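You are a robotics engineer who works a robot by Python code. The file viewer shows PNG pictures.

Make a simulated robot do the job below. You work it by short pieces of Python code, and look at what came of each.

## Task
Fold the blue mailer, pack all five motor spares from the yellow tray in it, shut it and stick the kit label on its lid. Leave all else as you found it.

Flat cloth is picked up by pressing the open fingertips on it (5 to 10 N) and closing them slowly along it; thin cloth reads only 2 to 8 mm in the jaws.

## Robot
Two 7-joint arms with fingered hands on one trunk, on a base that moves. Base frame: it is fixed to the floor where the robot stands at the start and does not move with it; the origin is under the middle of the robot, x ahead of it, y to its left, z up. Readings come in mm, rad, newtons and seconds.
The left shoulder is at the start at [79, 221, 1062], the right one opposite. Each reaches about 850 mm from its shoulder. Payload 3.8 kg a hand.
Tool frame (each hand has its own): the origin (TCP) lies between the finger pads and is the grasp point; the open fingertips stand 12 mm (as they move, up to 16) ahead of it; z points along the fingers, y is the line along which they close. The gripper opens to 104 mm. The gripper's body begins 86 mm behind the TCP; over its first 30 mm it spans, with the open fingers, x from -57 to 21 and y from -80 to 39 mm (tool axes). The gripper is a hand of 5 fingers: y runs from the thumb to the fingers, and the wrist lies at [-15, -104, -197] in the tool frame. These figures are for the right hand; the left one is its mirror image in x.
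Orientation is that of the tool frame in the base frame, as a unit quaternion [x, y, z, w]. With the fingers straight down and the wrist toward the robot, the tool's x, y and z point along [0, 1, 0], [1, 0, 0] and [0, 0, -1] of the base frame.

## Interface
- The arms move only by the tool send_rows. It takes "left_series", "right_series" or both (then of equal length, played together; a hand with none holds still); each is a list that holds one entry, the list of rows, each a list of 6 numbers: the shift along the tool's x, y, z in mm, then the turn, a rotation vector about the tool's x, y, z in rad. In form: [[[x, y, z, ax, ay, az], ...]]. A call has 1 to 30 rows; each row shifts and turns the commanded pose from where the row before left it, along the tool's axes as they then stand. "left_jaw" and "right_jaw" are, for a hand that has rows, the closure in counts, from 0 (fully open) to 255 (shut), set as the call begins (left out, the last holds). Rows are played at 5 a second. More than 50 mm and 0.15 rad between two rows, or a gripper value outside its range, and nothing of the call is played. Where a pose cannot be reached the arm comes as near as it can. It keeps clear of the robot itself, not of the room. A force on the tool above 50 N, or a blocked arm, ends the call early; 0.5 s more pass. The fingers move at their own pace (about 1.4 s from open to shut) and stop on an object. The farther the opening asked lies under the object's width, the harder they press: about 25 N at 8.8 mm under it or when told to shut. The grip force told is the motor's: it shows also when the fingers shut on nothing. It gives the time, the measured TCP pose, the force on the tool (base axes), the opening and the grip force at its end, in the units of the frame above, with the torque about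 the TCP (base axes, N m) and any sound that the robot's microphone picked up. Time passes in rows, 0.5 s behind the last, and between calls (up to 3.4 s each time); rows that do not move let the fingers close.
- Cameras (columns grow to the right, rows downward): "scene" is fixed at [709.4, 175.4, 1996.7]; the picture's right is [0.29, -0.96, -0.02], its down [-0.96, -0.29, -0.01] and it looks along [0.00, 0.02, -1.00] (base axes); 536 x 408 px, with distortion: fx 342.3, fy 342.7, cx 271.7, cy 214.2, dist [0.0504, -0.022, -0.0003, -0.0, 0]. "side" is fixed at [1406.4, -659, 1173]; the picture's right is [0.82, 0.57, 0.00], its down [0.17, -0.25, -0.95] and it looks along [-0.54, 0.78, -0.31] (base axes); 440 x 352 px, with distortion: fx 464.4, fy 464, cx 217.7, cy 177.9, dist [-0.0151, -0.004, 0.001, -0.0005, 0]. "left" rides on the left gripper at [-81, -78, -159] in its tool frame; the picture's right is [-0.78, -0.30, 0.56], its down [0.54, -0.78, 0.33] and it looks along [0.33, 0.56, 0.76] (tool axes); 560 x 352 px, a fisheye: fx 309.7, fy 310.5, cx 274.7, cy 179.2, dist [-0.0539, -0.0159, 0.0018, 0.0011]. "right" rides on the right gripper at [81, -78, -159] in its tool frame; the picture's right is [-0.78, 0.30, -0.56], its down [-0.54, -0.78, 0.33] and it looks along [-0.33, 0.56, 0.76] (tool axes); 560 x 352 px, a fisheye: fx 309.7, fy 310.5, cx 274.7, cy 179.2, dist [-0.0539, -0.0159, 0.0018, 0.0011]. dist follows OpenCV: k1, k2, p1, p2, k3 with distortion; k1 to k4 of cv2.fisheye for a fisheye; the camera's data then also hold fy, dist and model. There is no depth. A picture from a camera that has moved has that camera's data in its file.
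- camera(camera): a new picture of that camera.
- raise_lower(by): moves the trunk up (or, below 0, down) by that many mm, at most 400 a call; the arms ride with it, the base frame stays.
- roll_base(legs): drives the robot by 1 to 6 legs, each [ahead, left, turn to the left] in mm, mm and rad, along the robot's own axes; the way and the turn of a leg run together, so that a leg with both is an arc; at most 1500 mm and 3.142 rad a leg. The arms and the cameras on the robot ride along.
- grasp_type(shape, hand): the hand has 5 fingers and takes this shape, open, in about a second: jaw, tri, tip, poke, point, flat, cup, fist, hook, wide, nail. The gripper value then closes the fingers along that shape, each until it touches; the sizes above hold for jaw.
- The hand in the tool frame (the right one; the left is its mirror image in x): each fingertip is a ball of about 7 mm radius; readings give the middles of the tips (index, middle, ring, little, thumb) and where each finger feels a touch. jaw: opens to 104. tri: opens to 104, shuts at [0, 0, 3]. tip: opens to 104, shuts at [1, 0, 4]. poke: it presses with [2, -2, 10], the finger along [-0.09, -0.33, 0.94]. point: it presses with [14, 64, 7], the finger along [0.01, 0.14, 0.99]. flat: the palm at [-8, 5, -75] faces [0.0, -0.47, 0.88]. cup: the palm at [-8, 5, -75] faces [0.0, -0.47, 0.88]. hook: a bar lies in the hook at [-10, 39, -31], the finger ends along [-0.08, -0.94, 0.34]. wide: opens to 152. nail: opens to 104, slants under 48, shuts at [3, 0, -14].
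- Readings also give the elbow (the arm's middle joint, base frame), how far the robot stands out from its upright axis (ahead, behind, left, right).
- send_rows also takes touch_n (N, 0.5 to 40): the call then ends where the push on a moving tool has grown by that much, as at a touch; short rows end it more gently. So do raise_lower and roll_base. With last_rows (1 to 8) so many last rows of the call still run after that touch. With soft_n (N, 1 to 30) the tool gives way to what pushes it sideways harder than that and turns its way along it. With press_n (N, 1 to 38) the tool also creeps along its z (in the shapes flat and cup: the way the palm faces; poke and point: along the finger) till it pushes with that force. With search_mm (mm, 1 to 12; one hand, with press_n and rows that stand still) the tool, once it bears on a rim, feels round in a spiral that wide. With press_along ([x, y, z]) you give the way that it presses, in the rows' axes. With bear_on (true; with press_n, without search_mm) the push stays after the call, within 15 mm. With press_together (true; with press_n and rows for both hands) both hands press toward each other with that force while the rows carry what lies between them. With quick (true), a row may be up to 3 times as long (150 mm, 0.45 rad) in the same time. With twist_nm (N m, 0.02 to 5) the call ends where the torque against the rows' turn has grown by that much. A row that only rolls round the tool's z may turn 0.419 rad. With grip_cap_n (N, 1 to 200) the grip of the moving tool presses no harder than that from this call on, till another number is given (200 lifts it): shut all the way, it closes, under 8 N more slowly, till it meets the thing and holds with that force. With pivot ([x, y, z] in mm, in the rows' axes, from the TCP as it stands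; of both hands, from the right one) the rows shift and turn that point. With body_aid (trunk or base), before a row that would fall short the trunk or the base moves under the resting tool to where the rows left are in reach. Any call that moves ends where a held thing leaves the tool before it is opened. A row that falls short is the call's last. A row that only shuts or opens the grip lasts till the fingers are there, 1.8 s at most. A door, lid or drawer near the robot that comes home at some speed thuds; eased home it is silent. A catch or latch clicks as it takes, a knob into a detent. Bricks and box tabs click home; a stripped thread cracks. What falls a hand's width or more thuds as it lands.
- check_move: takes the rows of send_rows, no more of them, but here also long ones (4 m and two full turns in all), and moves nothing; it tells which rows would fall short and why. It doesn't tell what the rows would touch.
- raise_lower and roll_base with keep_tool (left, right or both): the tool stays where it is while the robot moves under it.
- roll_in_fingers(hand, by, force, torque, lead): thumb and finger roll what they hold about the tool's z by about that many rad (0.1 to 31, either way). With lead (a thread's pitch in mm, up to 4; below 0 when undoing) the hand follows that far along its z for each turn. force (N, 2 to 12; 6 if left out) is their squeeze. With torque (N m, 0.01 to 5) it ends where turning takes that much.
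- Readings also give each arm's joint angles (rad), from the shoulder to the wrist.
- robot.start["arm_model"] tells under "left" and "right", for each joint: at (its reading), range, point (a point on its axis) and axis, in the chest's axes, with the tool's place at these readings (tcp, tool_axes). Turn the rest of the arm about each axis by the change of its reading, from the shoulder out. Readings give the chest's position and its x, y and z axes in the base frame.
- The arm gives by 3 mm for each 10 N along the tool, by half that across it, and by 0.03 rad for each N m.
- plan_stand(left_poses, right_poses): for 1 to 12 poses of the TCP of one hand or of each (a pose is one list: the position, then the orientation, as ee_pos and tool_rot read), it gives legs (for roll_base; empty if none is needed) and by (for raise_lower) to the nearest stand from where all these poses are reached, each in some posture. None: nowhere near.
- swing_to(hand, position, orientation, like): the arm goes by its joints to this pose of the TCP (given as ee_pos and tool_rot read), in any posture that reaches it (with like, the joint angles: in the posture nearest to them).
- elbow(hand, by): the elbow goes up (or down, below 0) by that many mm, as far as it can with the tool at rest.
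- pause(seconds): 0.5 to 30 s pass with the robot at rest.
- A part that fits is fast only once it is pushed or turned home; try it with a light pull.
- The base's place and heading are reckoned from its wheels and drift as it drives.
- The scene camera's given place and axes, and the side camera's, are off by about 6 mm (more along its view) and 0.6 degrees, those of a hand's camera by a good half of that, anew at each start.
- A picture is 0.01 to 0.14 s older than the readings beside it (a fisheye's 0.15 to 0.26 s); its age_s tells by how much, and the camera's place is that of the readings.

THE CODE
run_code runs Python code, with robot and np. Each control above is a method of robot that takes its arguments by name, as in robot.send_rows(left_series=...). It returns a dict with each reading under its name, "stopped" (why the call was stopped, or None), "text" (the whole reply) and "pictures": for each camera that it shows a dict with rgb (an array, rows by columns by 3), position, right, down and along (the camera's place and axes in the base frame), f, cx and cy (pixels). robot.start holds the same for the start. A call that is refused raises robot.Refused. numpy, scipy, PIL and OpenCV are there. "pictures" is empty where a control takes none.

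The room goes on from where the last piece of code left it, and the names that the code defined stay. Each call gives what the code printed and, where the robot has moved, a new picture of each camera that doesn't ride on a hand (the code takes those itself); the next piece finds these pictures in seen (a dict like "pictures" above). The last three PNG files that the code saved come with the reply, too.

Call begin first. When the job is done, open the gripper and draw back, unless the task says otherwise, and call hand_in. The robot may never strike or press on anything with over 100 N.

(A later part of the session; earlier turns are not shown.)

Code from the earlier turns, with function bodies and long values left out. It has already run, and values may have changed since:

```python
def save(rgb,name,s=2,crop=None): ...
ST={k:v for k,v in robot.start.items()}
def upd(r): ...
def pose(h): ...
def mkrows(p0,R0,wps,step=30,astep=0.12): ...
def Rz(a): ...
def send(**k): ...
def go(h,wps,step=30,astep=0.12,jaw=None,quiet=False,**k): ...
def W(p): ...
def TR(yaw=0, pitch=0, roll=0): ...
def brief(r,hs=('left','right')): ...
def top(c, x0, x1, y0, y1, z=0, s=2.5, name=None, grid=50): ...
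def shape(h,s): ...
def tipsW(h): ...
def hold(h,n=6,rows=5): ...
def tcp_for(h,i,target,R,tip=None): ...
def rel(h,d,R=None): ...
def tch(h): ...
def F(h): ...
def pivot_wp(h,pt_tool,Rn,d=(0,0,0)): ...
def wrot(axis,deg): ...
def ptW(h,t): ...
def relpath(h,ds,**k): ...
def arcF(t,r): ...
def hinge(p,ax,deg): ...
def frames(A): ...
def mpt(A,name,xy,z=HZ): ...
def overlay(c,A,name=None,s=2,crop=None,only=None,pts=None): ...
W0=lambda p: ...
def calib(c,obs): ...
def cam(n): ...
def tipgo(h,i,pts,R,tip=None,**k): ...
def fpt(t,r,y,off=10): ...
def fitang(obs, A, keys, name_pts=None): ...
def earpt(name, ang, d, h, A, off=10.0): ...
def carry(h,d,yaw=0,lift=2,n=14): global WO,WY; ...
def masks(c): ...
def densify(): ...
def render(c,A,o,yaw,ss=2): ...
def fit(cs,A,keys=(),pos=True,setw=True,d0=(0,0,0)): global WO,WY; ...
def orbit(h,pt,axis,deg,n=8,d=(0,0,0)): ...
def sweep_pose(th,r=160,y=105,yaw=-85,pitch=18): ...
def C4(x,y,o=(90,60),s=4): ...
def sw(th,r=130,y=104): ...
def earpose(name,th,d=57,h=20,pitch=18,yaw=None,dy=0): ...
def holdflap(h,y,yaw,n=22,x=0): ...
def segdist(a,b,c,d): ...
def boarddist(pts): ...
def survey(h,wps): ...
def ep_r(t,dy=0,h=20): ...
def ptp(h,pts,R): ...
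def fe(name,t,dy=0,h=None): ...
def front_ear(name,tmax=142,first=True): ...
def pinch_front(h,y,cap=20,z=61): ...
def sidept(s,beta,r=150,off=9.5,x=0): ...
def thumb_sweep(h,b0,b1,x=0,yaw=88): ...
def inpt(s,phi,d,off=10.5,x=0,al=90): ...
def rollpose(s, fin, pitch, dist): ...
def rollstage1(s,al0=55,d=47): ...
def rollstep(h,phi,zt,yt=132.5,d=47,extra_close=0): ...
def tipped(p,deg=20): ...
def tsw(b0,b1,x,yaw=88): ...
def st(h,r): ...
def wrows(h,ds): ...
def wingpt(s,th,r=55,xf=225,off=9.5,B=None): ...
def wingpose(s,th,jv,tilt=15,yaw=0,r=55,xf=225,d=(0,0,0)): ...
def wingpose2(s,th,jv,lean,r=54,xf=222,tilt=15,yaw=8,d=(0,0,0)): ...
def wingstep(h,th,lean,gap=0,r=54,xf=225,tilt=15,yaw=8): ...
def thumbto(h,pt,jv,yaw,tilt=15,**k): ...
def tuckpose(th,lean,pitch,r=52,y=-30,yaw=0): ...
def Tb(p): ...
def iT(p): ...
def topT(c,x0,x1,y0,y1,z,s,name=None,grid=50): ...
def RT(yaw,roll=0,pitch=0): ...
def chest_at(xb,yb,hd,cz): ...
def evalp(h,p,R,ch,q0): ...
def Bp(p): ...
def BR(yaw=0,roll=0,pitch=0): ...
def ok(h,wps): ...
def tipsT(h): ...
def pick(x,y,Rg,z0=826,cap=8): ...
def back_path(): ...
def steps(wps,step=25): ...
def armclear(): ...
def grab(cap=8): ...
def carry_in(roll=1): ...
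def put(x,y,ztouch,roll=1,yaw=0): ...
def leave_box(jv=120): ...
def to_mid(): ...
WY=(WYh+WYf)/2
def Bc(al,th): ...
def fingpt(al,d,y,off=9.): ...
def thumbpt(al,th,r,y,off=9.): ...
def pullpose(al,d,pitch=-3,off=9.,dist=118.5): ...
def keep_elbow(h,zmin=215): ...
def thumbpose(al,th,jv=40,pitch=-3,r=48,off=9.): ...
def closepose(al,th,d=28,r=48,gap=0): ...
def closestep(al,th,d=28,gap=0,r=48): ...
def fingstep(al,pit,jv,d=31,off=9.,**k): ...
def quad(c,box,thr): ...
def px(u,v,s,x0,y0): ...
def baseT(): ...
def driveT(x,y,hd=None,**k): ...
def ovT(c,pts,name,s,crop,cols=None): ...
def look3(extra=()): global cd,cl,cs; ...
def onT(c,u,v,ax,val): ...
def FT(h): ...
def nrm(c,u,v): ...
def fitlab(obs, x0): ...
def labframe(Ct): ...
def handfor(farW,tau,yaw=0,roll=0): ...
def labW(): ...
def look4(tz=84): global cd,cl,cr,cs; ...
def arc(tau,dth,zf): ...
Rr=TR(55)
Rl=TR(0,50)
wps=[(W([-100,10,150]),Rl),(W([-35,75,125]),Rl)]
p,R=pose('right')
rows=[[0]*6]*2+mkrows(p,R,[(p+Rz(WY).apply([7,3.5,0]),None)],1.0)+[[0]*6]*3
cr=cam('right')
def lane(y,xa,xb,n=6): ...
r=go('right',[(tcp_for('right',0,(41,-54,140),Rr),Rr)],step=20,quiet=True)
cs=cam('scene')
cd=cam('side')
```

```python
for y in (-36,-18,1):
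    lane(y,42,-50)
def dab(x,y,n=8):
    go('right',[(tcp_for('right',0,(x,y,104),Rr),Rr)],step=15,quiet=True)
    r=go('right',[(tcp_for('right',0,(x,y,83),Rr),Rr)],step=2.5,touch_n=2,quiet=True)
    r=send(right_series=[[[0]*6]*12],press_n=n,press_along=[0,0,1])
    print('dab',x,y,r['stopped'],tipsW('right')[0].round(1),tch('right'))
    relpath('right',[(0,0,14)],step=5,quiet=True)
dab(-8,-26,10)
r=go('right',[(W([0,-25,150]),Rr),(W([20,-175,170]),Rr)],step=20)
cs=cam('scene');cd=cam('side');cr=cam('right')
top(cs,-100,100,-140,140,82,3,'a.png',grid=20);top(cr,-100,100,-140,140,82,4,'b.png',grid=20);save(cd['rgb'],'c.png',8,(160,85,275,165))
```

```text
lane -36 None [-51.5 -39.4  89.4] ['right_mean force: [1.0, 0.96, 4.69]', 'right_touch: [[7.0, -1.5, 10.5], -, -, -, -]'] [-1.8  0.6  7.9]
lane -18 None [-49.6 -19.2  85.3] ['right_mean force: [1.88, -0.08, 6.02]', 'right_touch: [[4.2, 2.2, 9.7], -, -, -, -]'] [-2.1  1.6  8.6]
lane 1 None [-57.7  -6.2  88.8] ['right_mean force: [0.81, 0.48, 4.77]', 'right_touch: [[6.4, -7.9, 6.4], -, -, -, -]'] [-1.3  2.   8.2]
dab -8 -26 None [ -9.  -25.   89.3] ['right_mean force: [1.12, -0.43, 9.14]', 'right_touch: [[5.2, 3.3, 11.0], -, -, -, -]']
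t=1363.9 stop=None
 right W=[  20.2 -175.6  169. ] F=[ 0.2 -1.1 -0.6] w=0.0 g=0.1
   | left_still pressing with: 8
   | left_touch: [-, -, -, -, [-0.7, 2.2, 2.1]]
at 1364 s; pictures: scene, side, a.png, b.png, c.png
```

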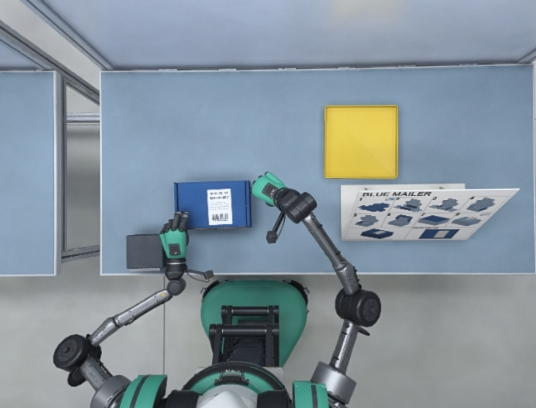

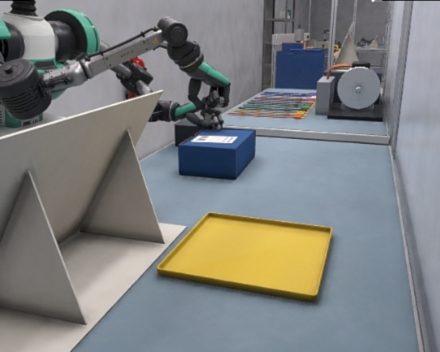

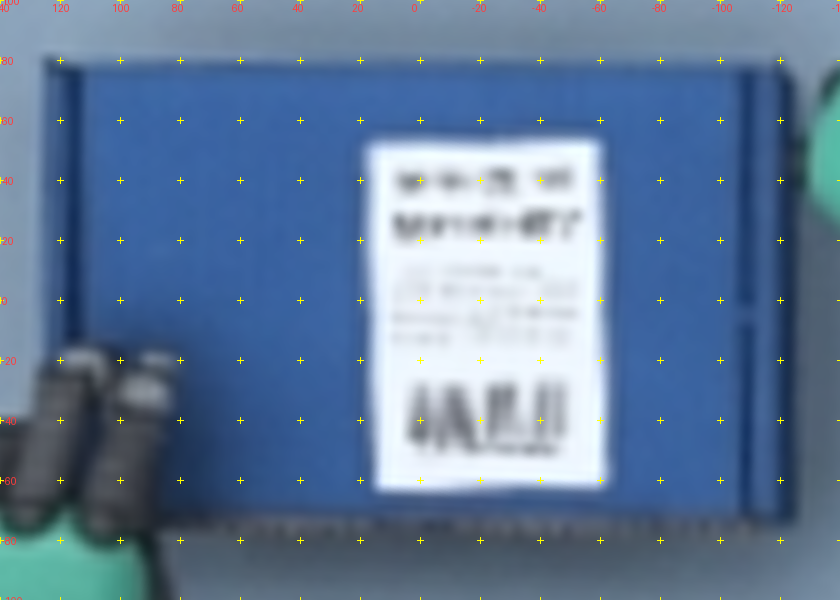

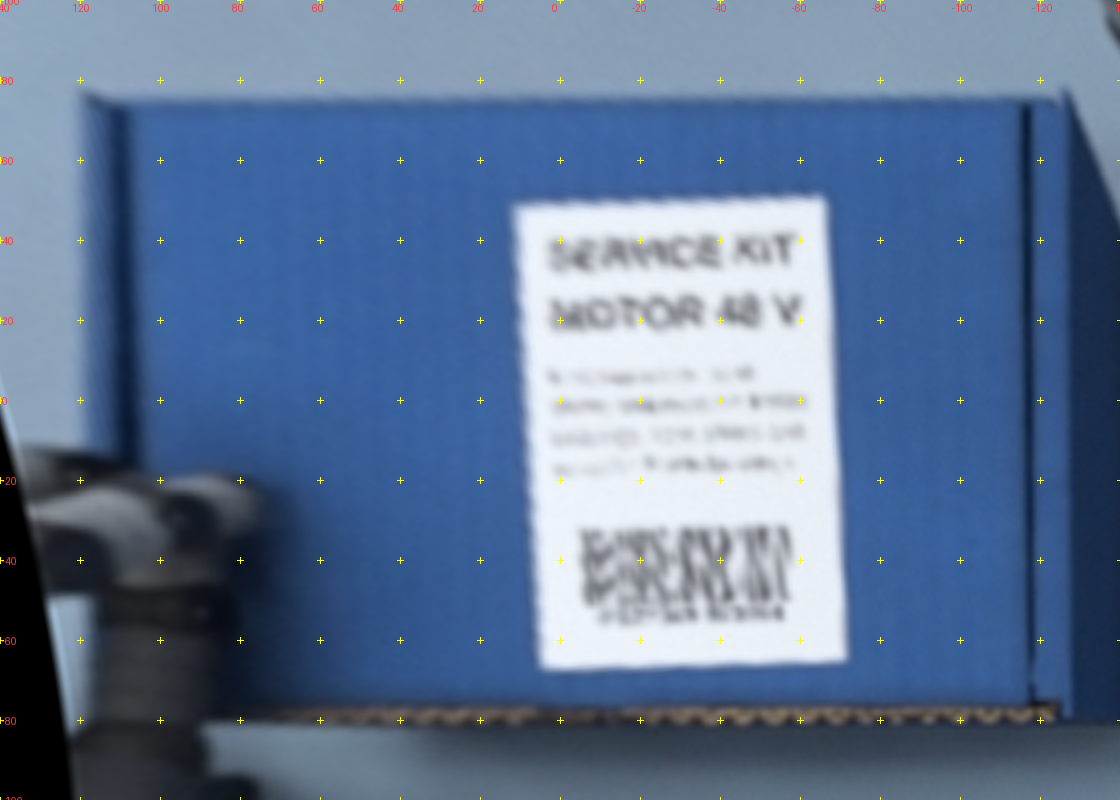

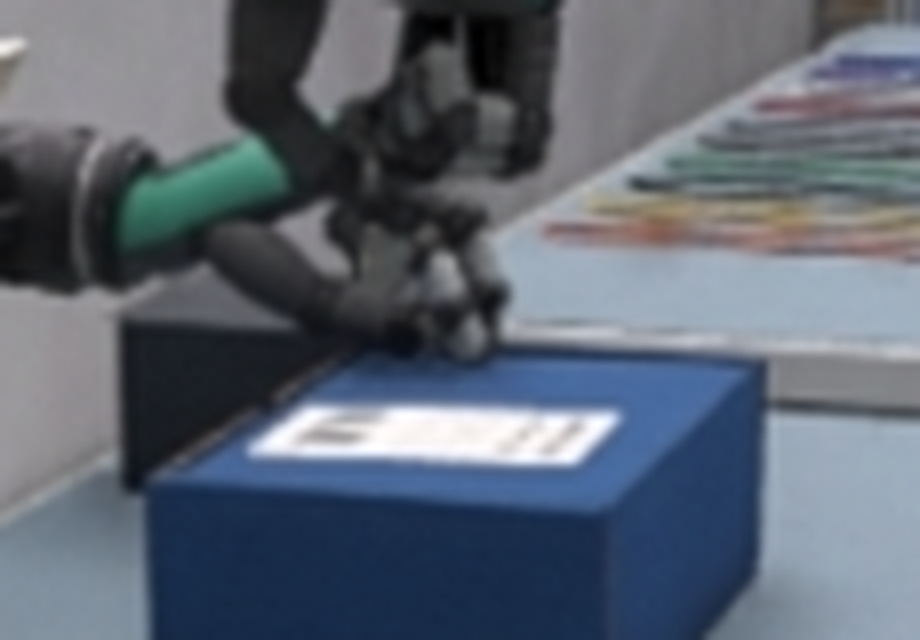

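```python
r=go('right',[(tcp_for('right',0,(40,-55,140),Rr),Rr)],step=20,quiet=True)
for x,y in [(40,-55),(40,3),(-55,1),(-55,-57)]:
    dab(x,y,8)
r=go('right',[(W([-40,-60,150]),Rr),(W([0,-190,190]),Rr)],step=20)
r=relpath('left',[(0,0,15)],step=3)
r=relpath('left',[(-30,0,70)],step=15)
shape('right','jaw');shape('left','jaw')
r=send(left_series=[[[0]*6]*3],right_series=[[[0]*6]*3],left_jaw=0,right_jaw=0);brief(r)
cs=cam('scene');cd=cam('side');cr=cam('right');cl=cam('left')
save(np.vstack([cl['rgb'],cr['rgb']]),'a.png',1.8);save(cd['rgb'],'c.png',8,(160,85,275,190))
```

```text
dab 40 -55 None [ 41.7 -55.   90. ] ['right_mean force: [1.38, 0.73, 6.88]', 'right_touch: [[5.2, 3.6, 11.2], -, -, -, -]']
dab 40 3 None [33.6  1.7 90.2] ['right_mean force: [1.5, 1.04, 6.53]', 'right_touch: [[5.9, -6.0, 8.1], -, -, -, -]']
dab -55 1 None [-53.    1.1  87.7] ['right_mean force: [0.84, -0.25, 7.6]', 'right_touch: [[4.2, 3.3, 10.9], -, -, -, -]']
dab -55 -57 None [-56.9 -56.2  87.1] ['right_mean force: [-0.03, 0.73, 7.13]', 'right_touch: [[5.7, 2.6, 10.1], -, -, -, -]']
t=1398.3 stop=None
 right W=[   2.3 -190.7  187.8] F=[ 0.3  0.4 -0.7] w=0.0 g=0.0
   | left_still pressing with: 8
   | left_touch: [-, -, -, -, [-1.7, 2.0, 1.5]]
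t=1399.7 stop=None
 left W=[-35.3  92.6  94.1] F=[-0.2  0.2  0.3] w=0.0 g=7.9
t=1401.3 stop=None
 left W=[-65.   90.7 163.9] F=[-0.6 -0.4 -0.3] w=0.0 g=8.0
t=1404.9 stop=None
 left W=[-64.7  90.4 163.7] F=[-0.8  0.2  0.2] w=97.5 g=0.1
 right W=[   1.3 -189.4  188.1] F=[ 0.4  0.6 -0.5] w=98.0 g=0.0
   | left_mean force: [-0.14, -0.13, -0.13]
   | right_mean force: [-0.03, -0.29, -0.15]
at 1406 s; pictures: scene, side, a.png, c.png
```

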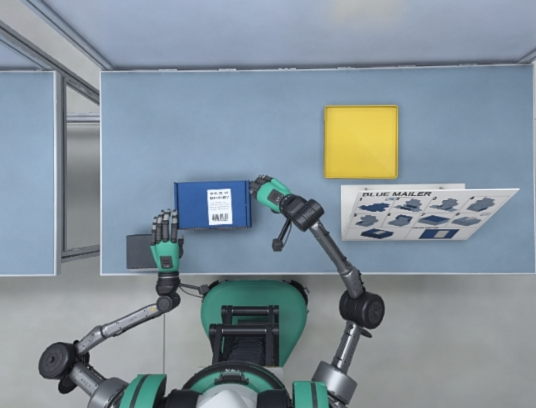

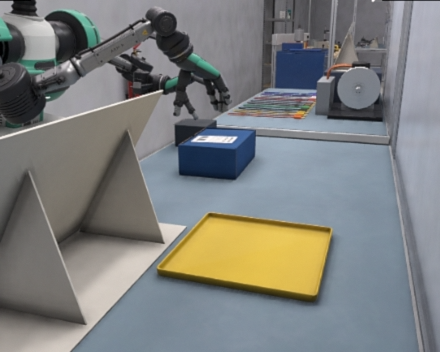

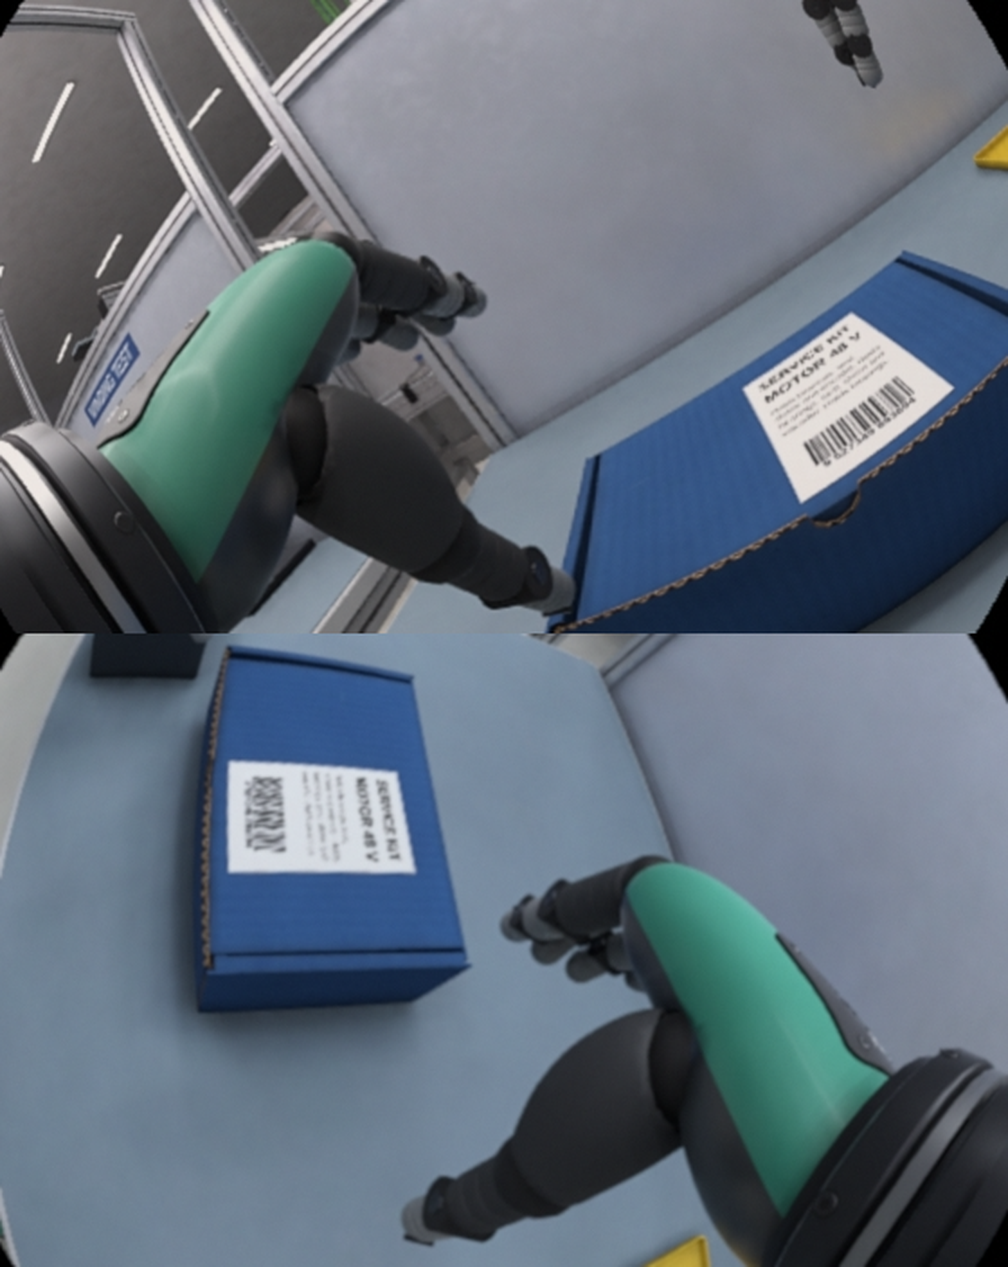

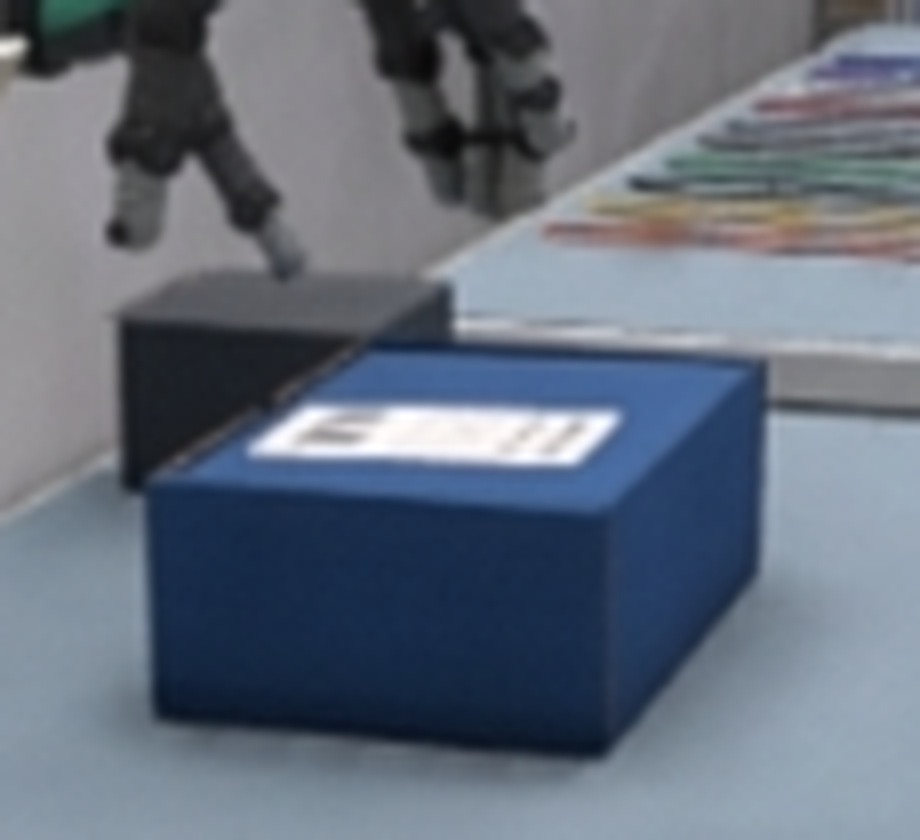

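```python
r=driveT(10,87)
r=upd(robot.pause(seconds=5))
cs=cam('scene');cd=cam('side')
s0=robot.start['pictures']
a=np.vstack([np.asarray(s0['scene']['rgb'])[55:300,80:536],np.asarray(cs['rgb'])[55:300,80:536]])
save(a,'a.png',2.4)
save(np.hstack([np.asarray(s0['side']['rgb']),np.asarray(cd['rgb'])]),'b.png',1.6)
print(iT(ST['left_ee_pos']),iT(ST['right_ee_pos']))
```

```text
t=1410.0 stop=None
 left W=[-244.7   90.2  163. ] F=[-0.4  0.   0.7] w=97.5 g=0.2
 right W=[-179.1 -189.9  187.4] F=[ 0.  -0.3  0.1] w=98.0 g=0.1
base [ 9.9 84.7 -0.1]
[535.19 259.55 965.3 ] [606.46 -18.46 990.  ]
at 1416 s; pictures: scene, side, a.png, b.png
```

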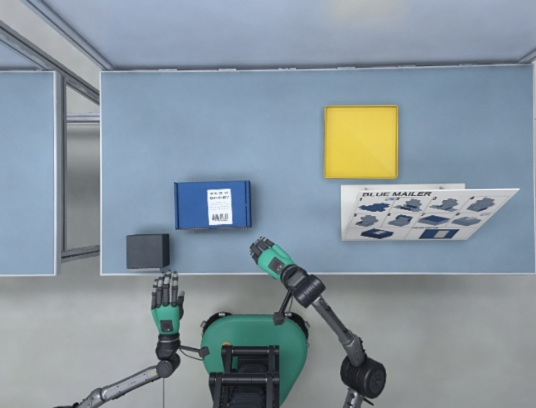

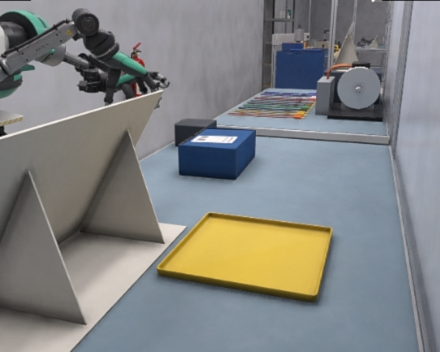

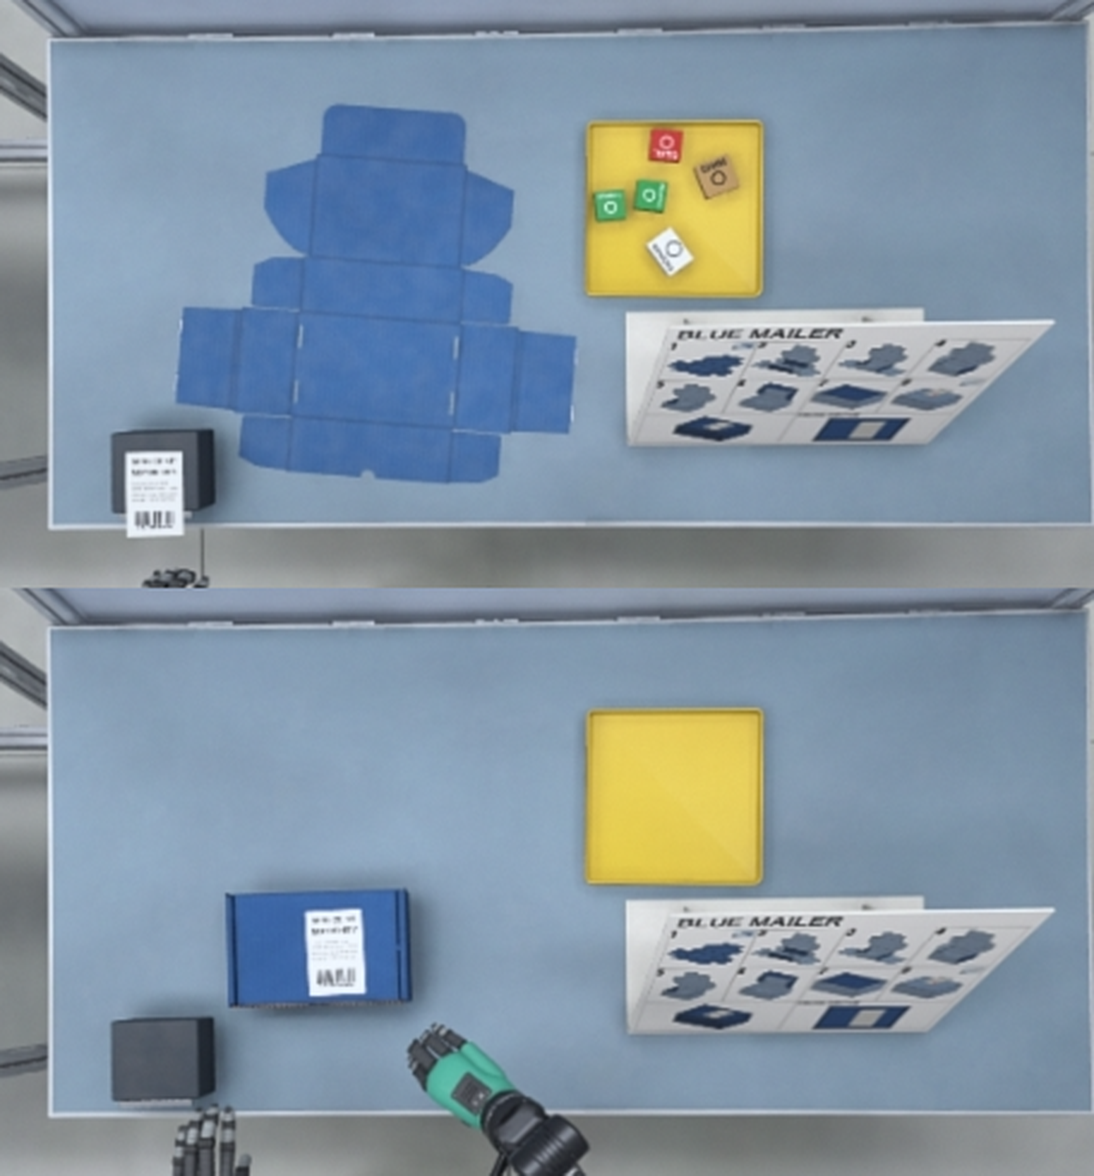

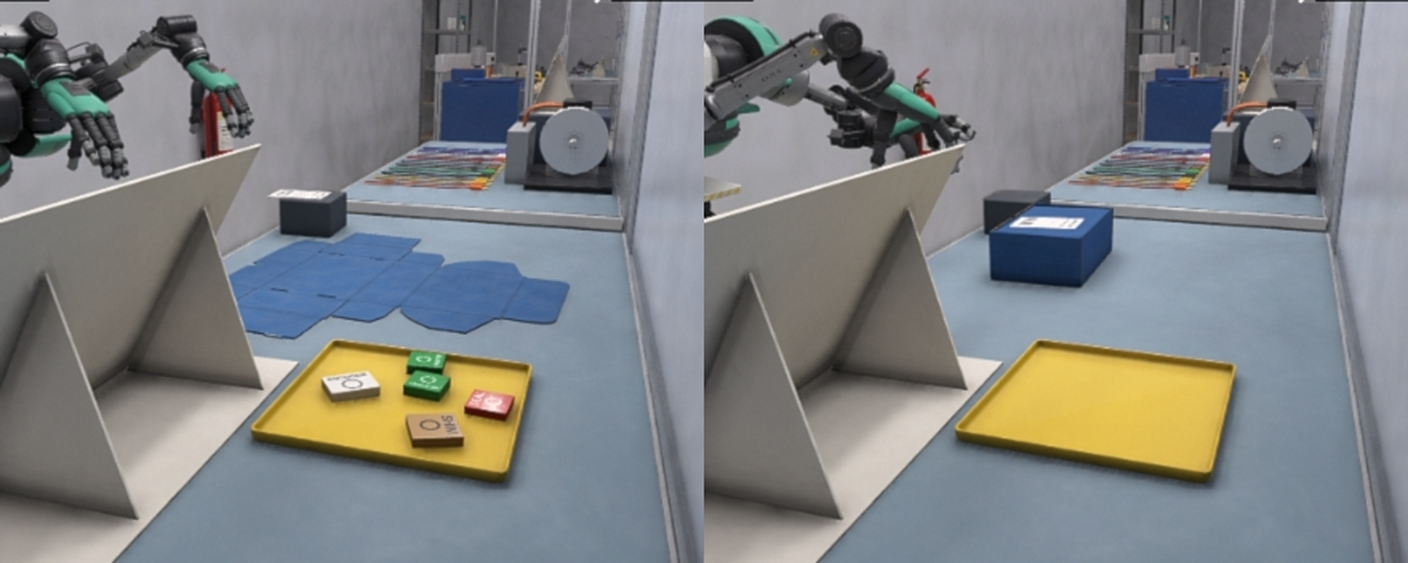

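Request:
hand_in()

```text
Handed in.
```

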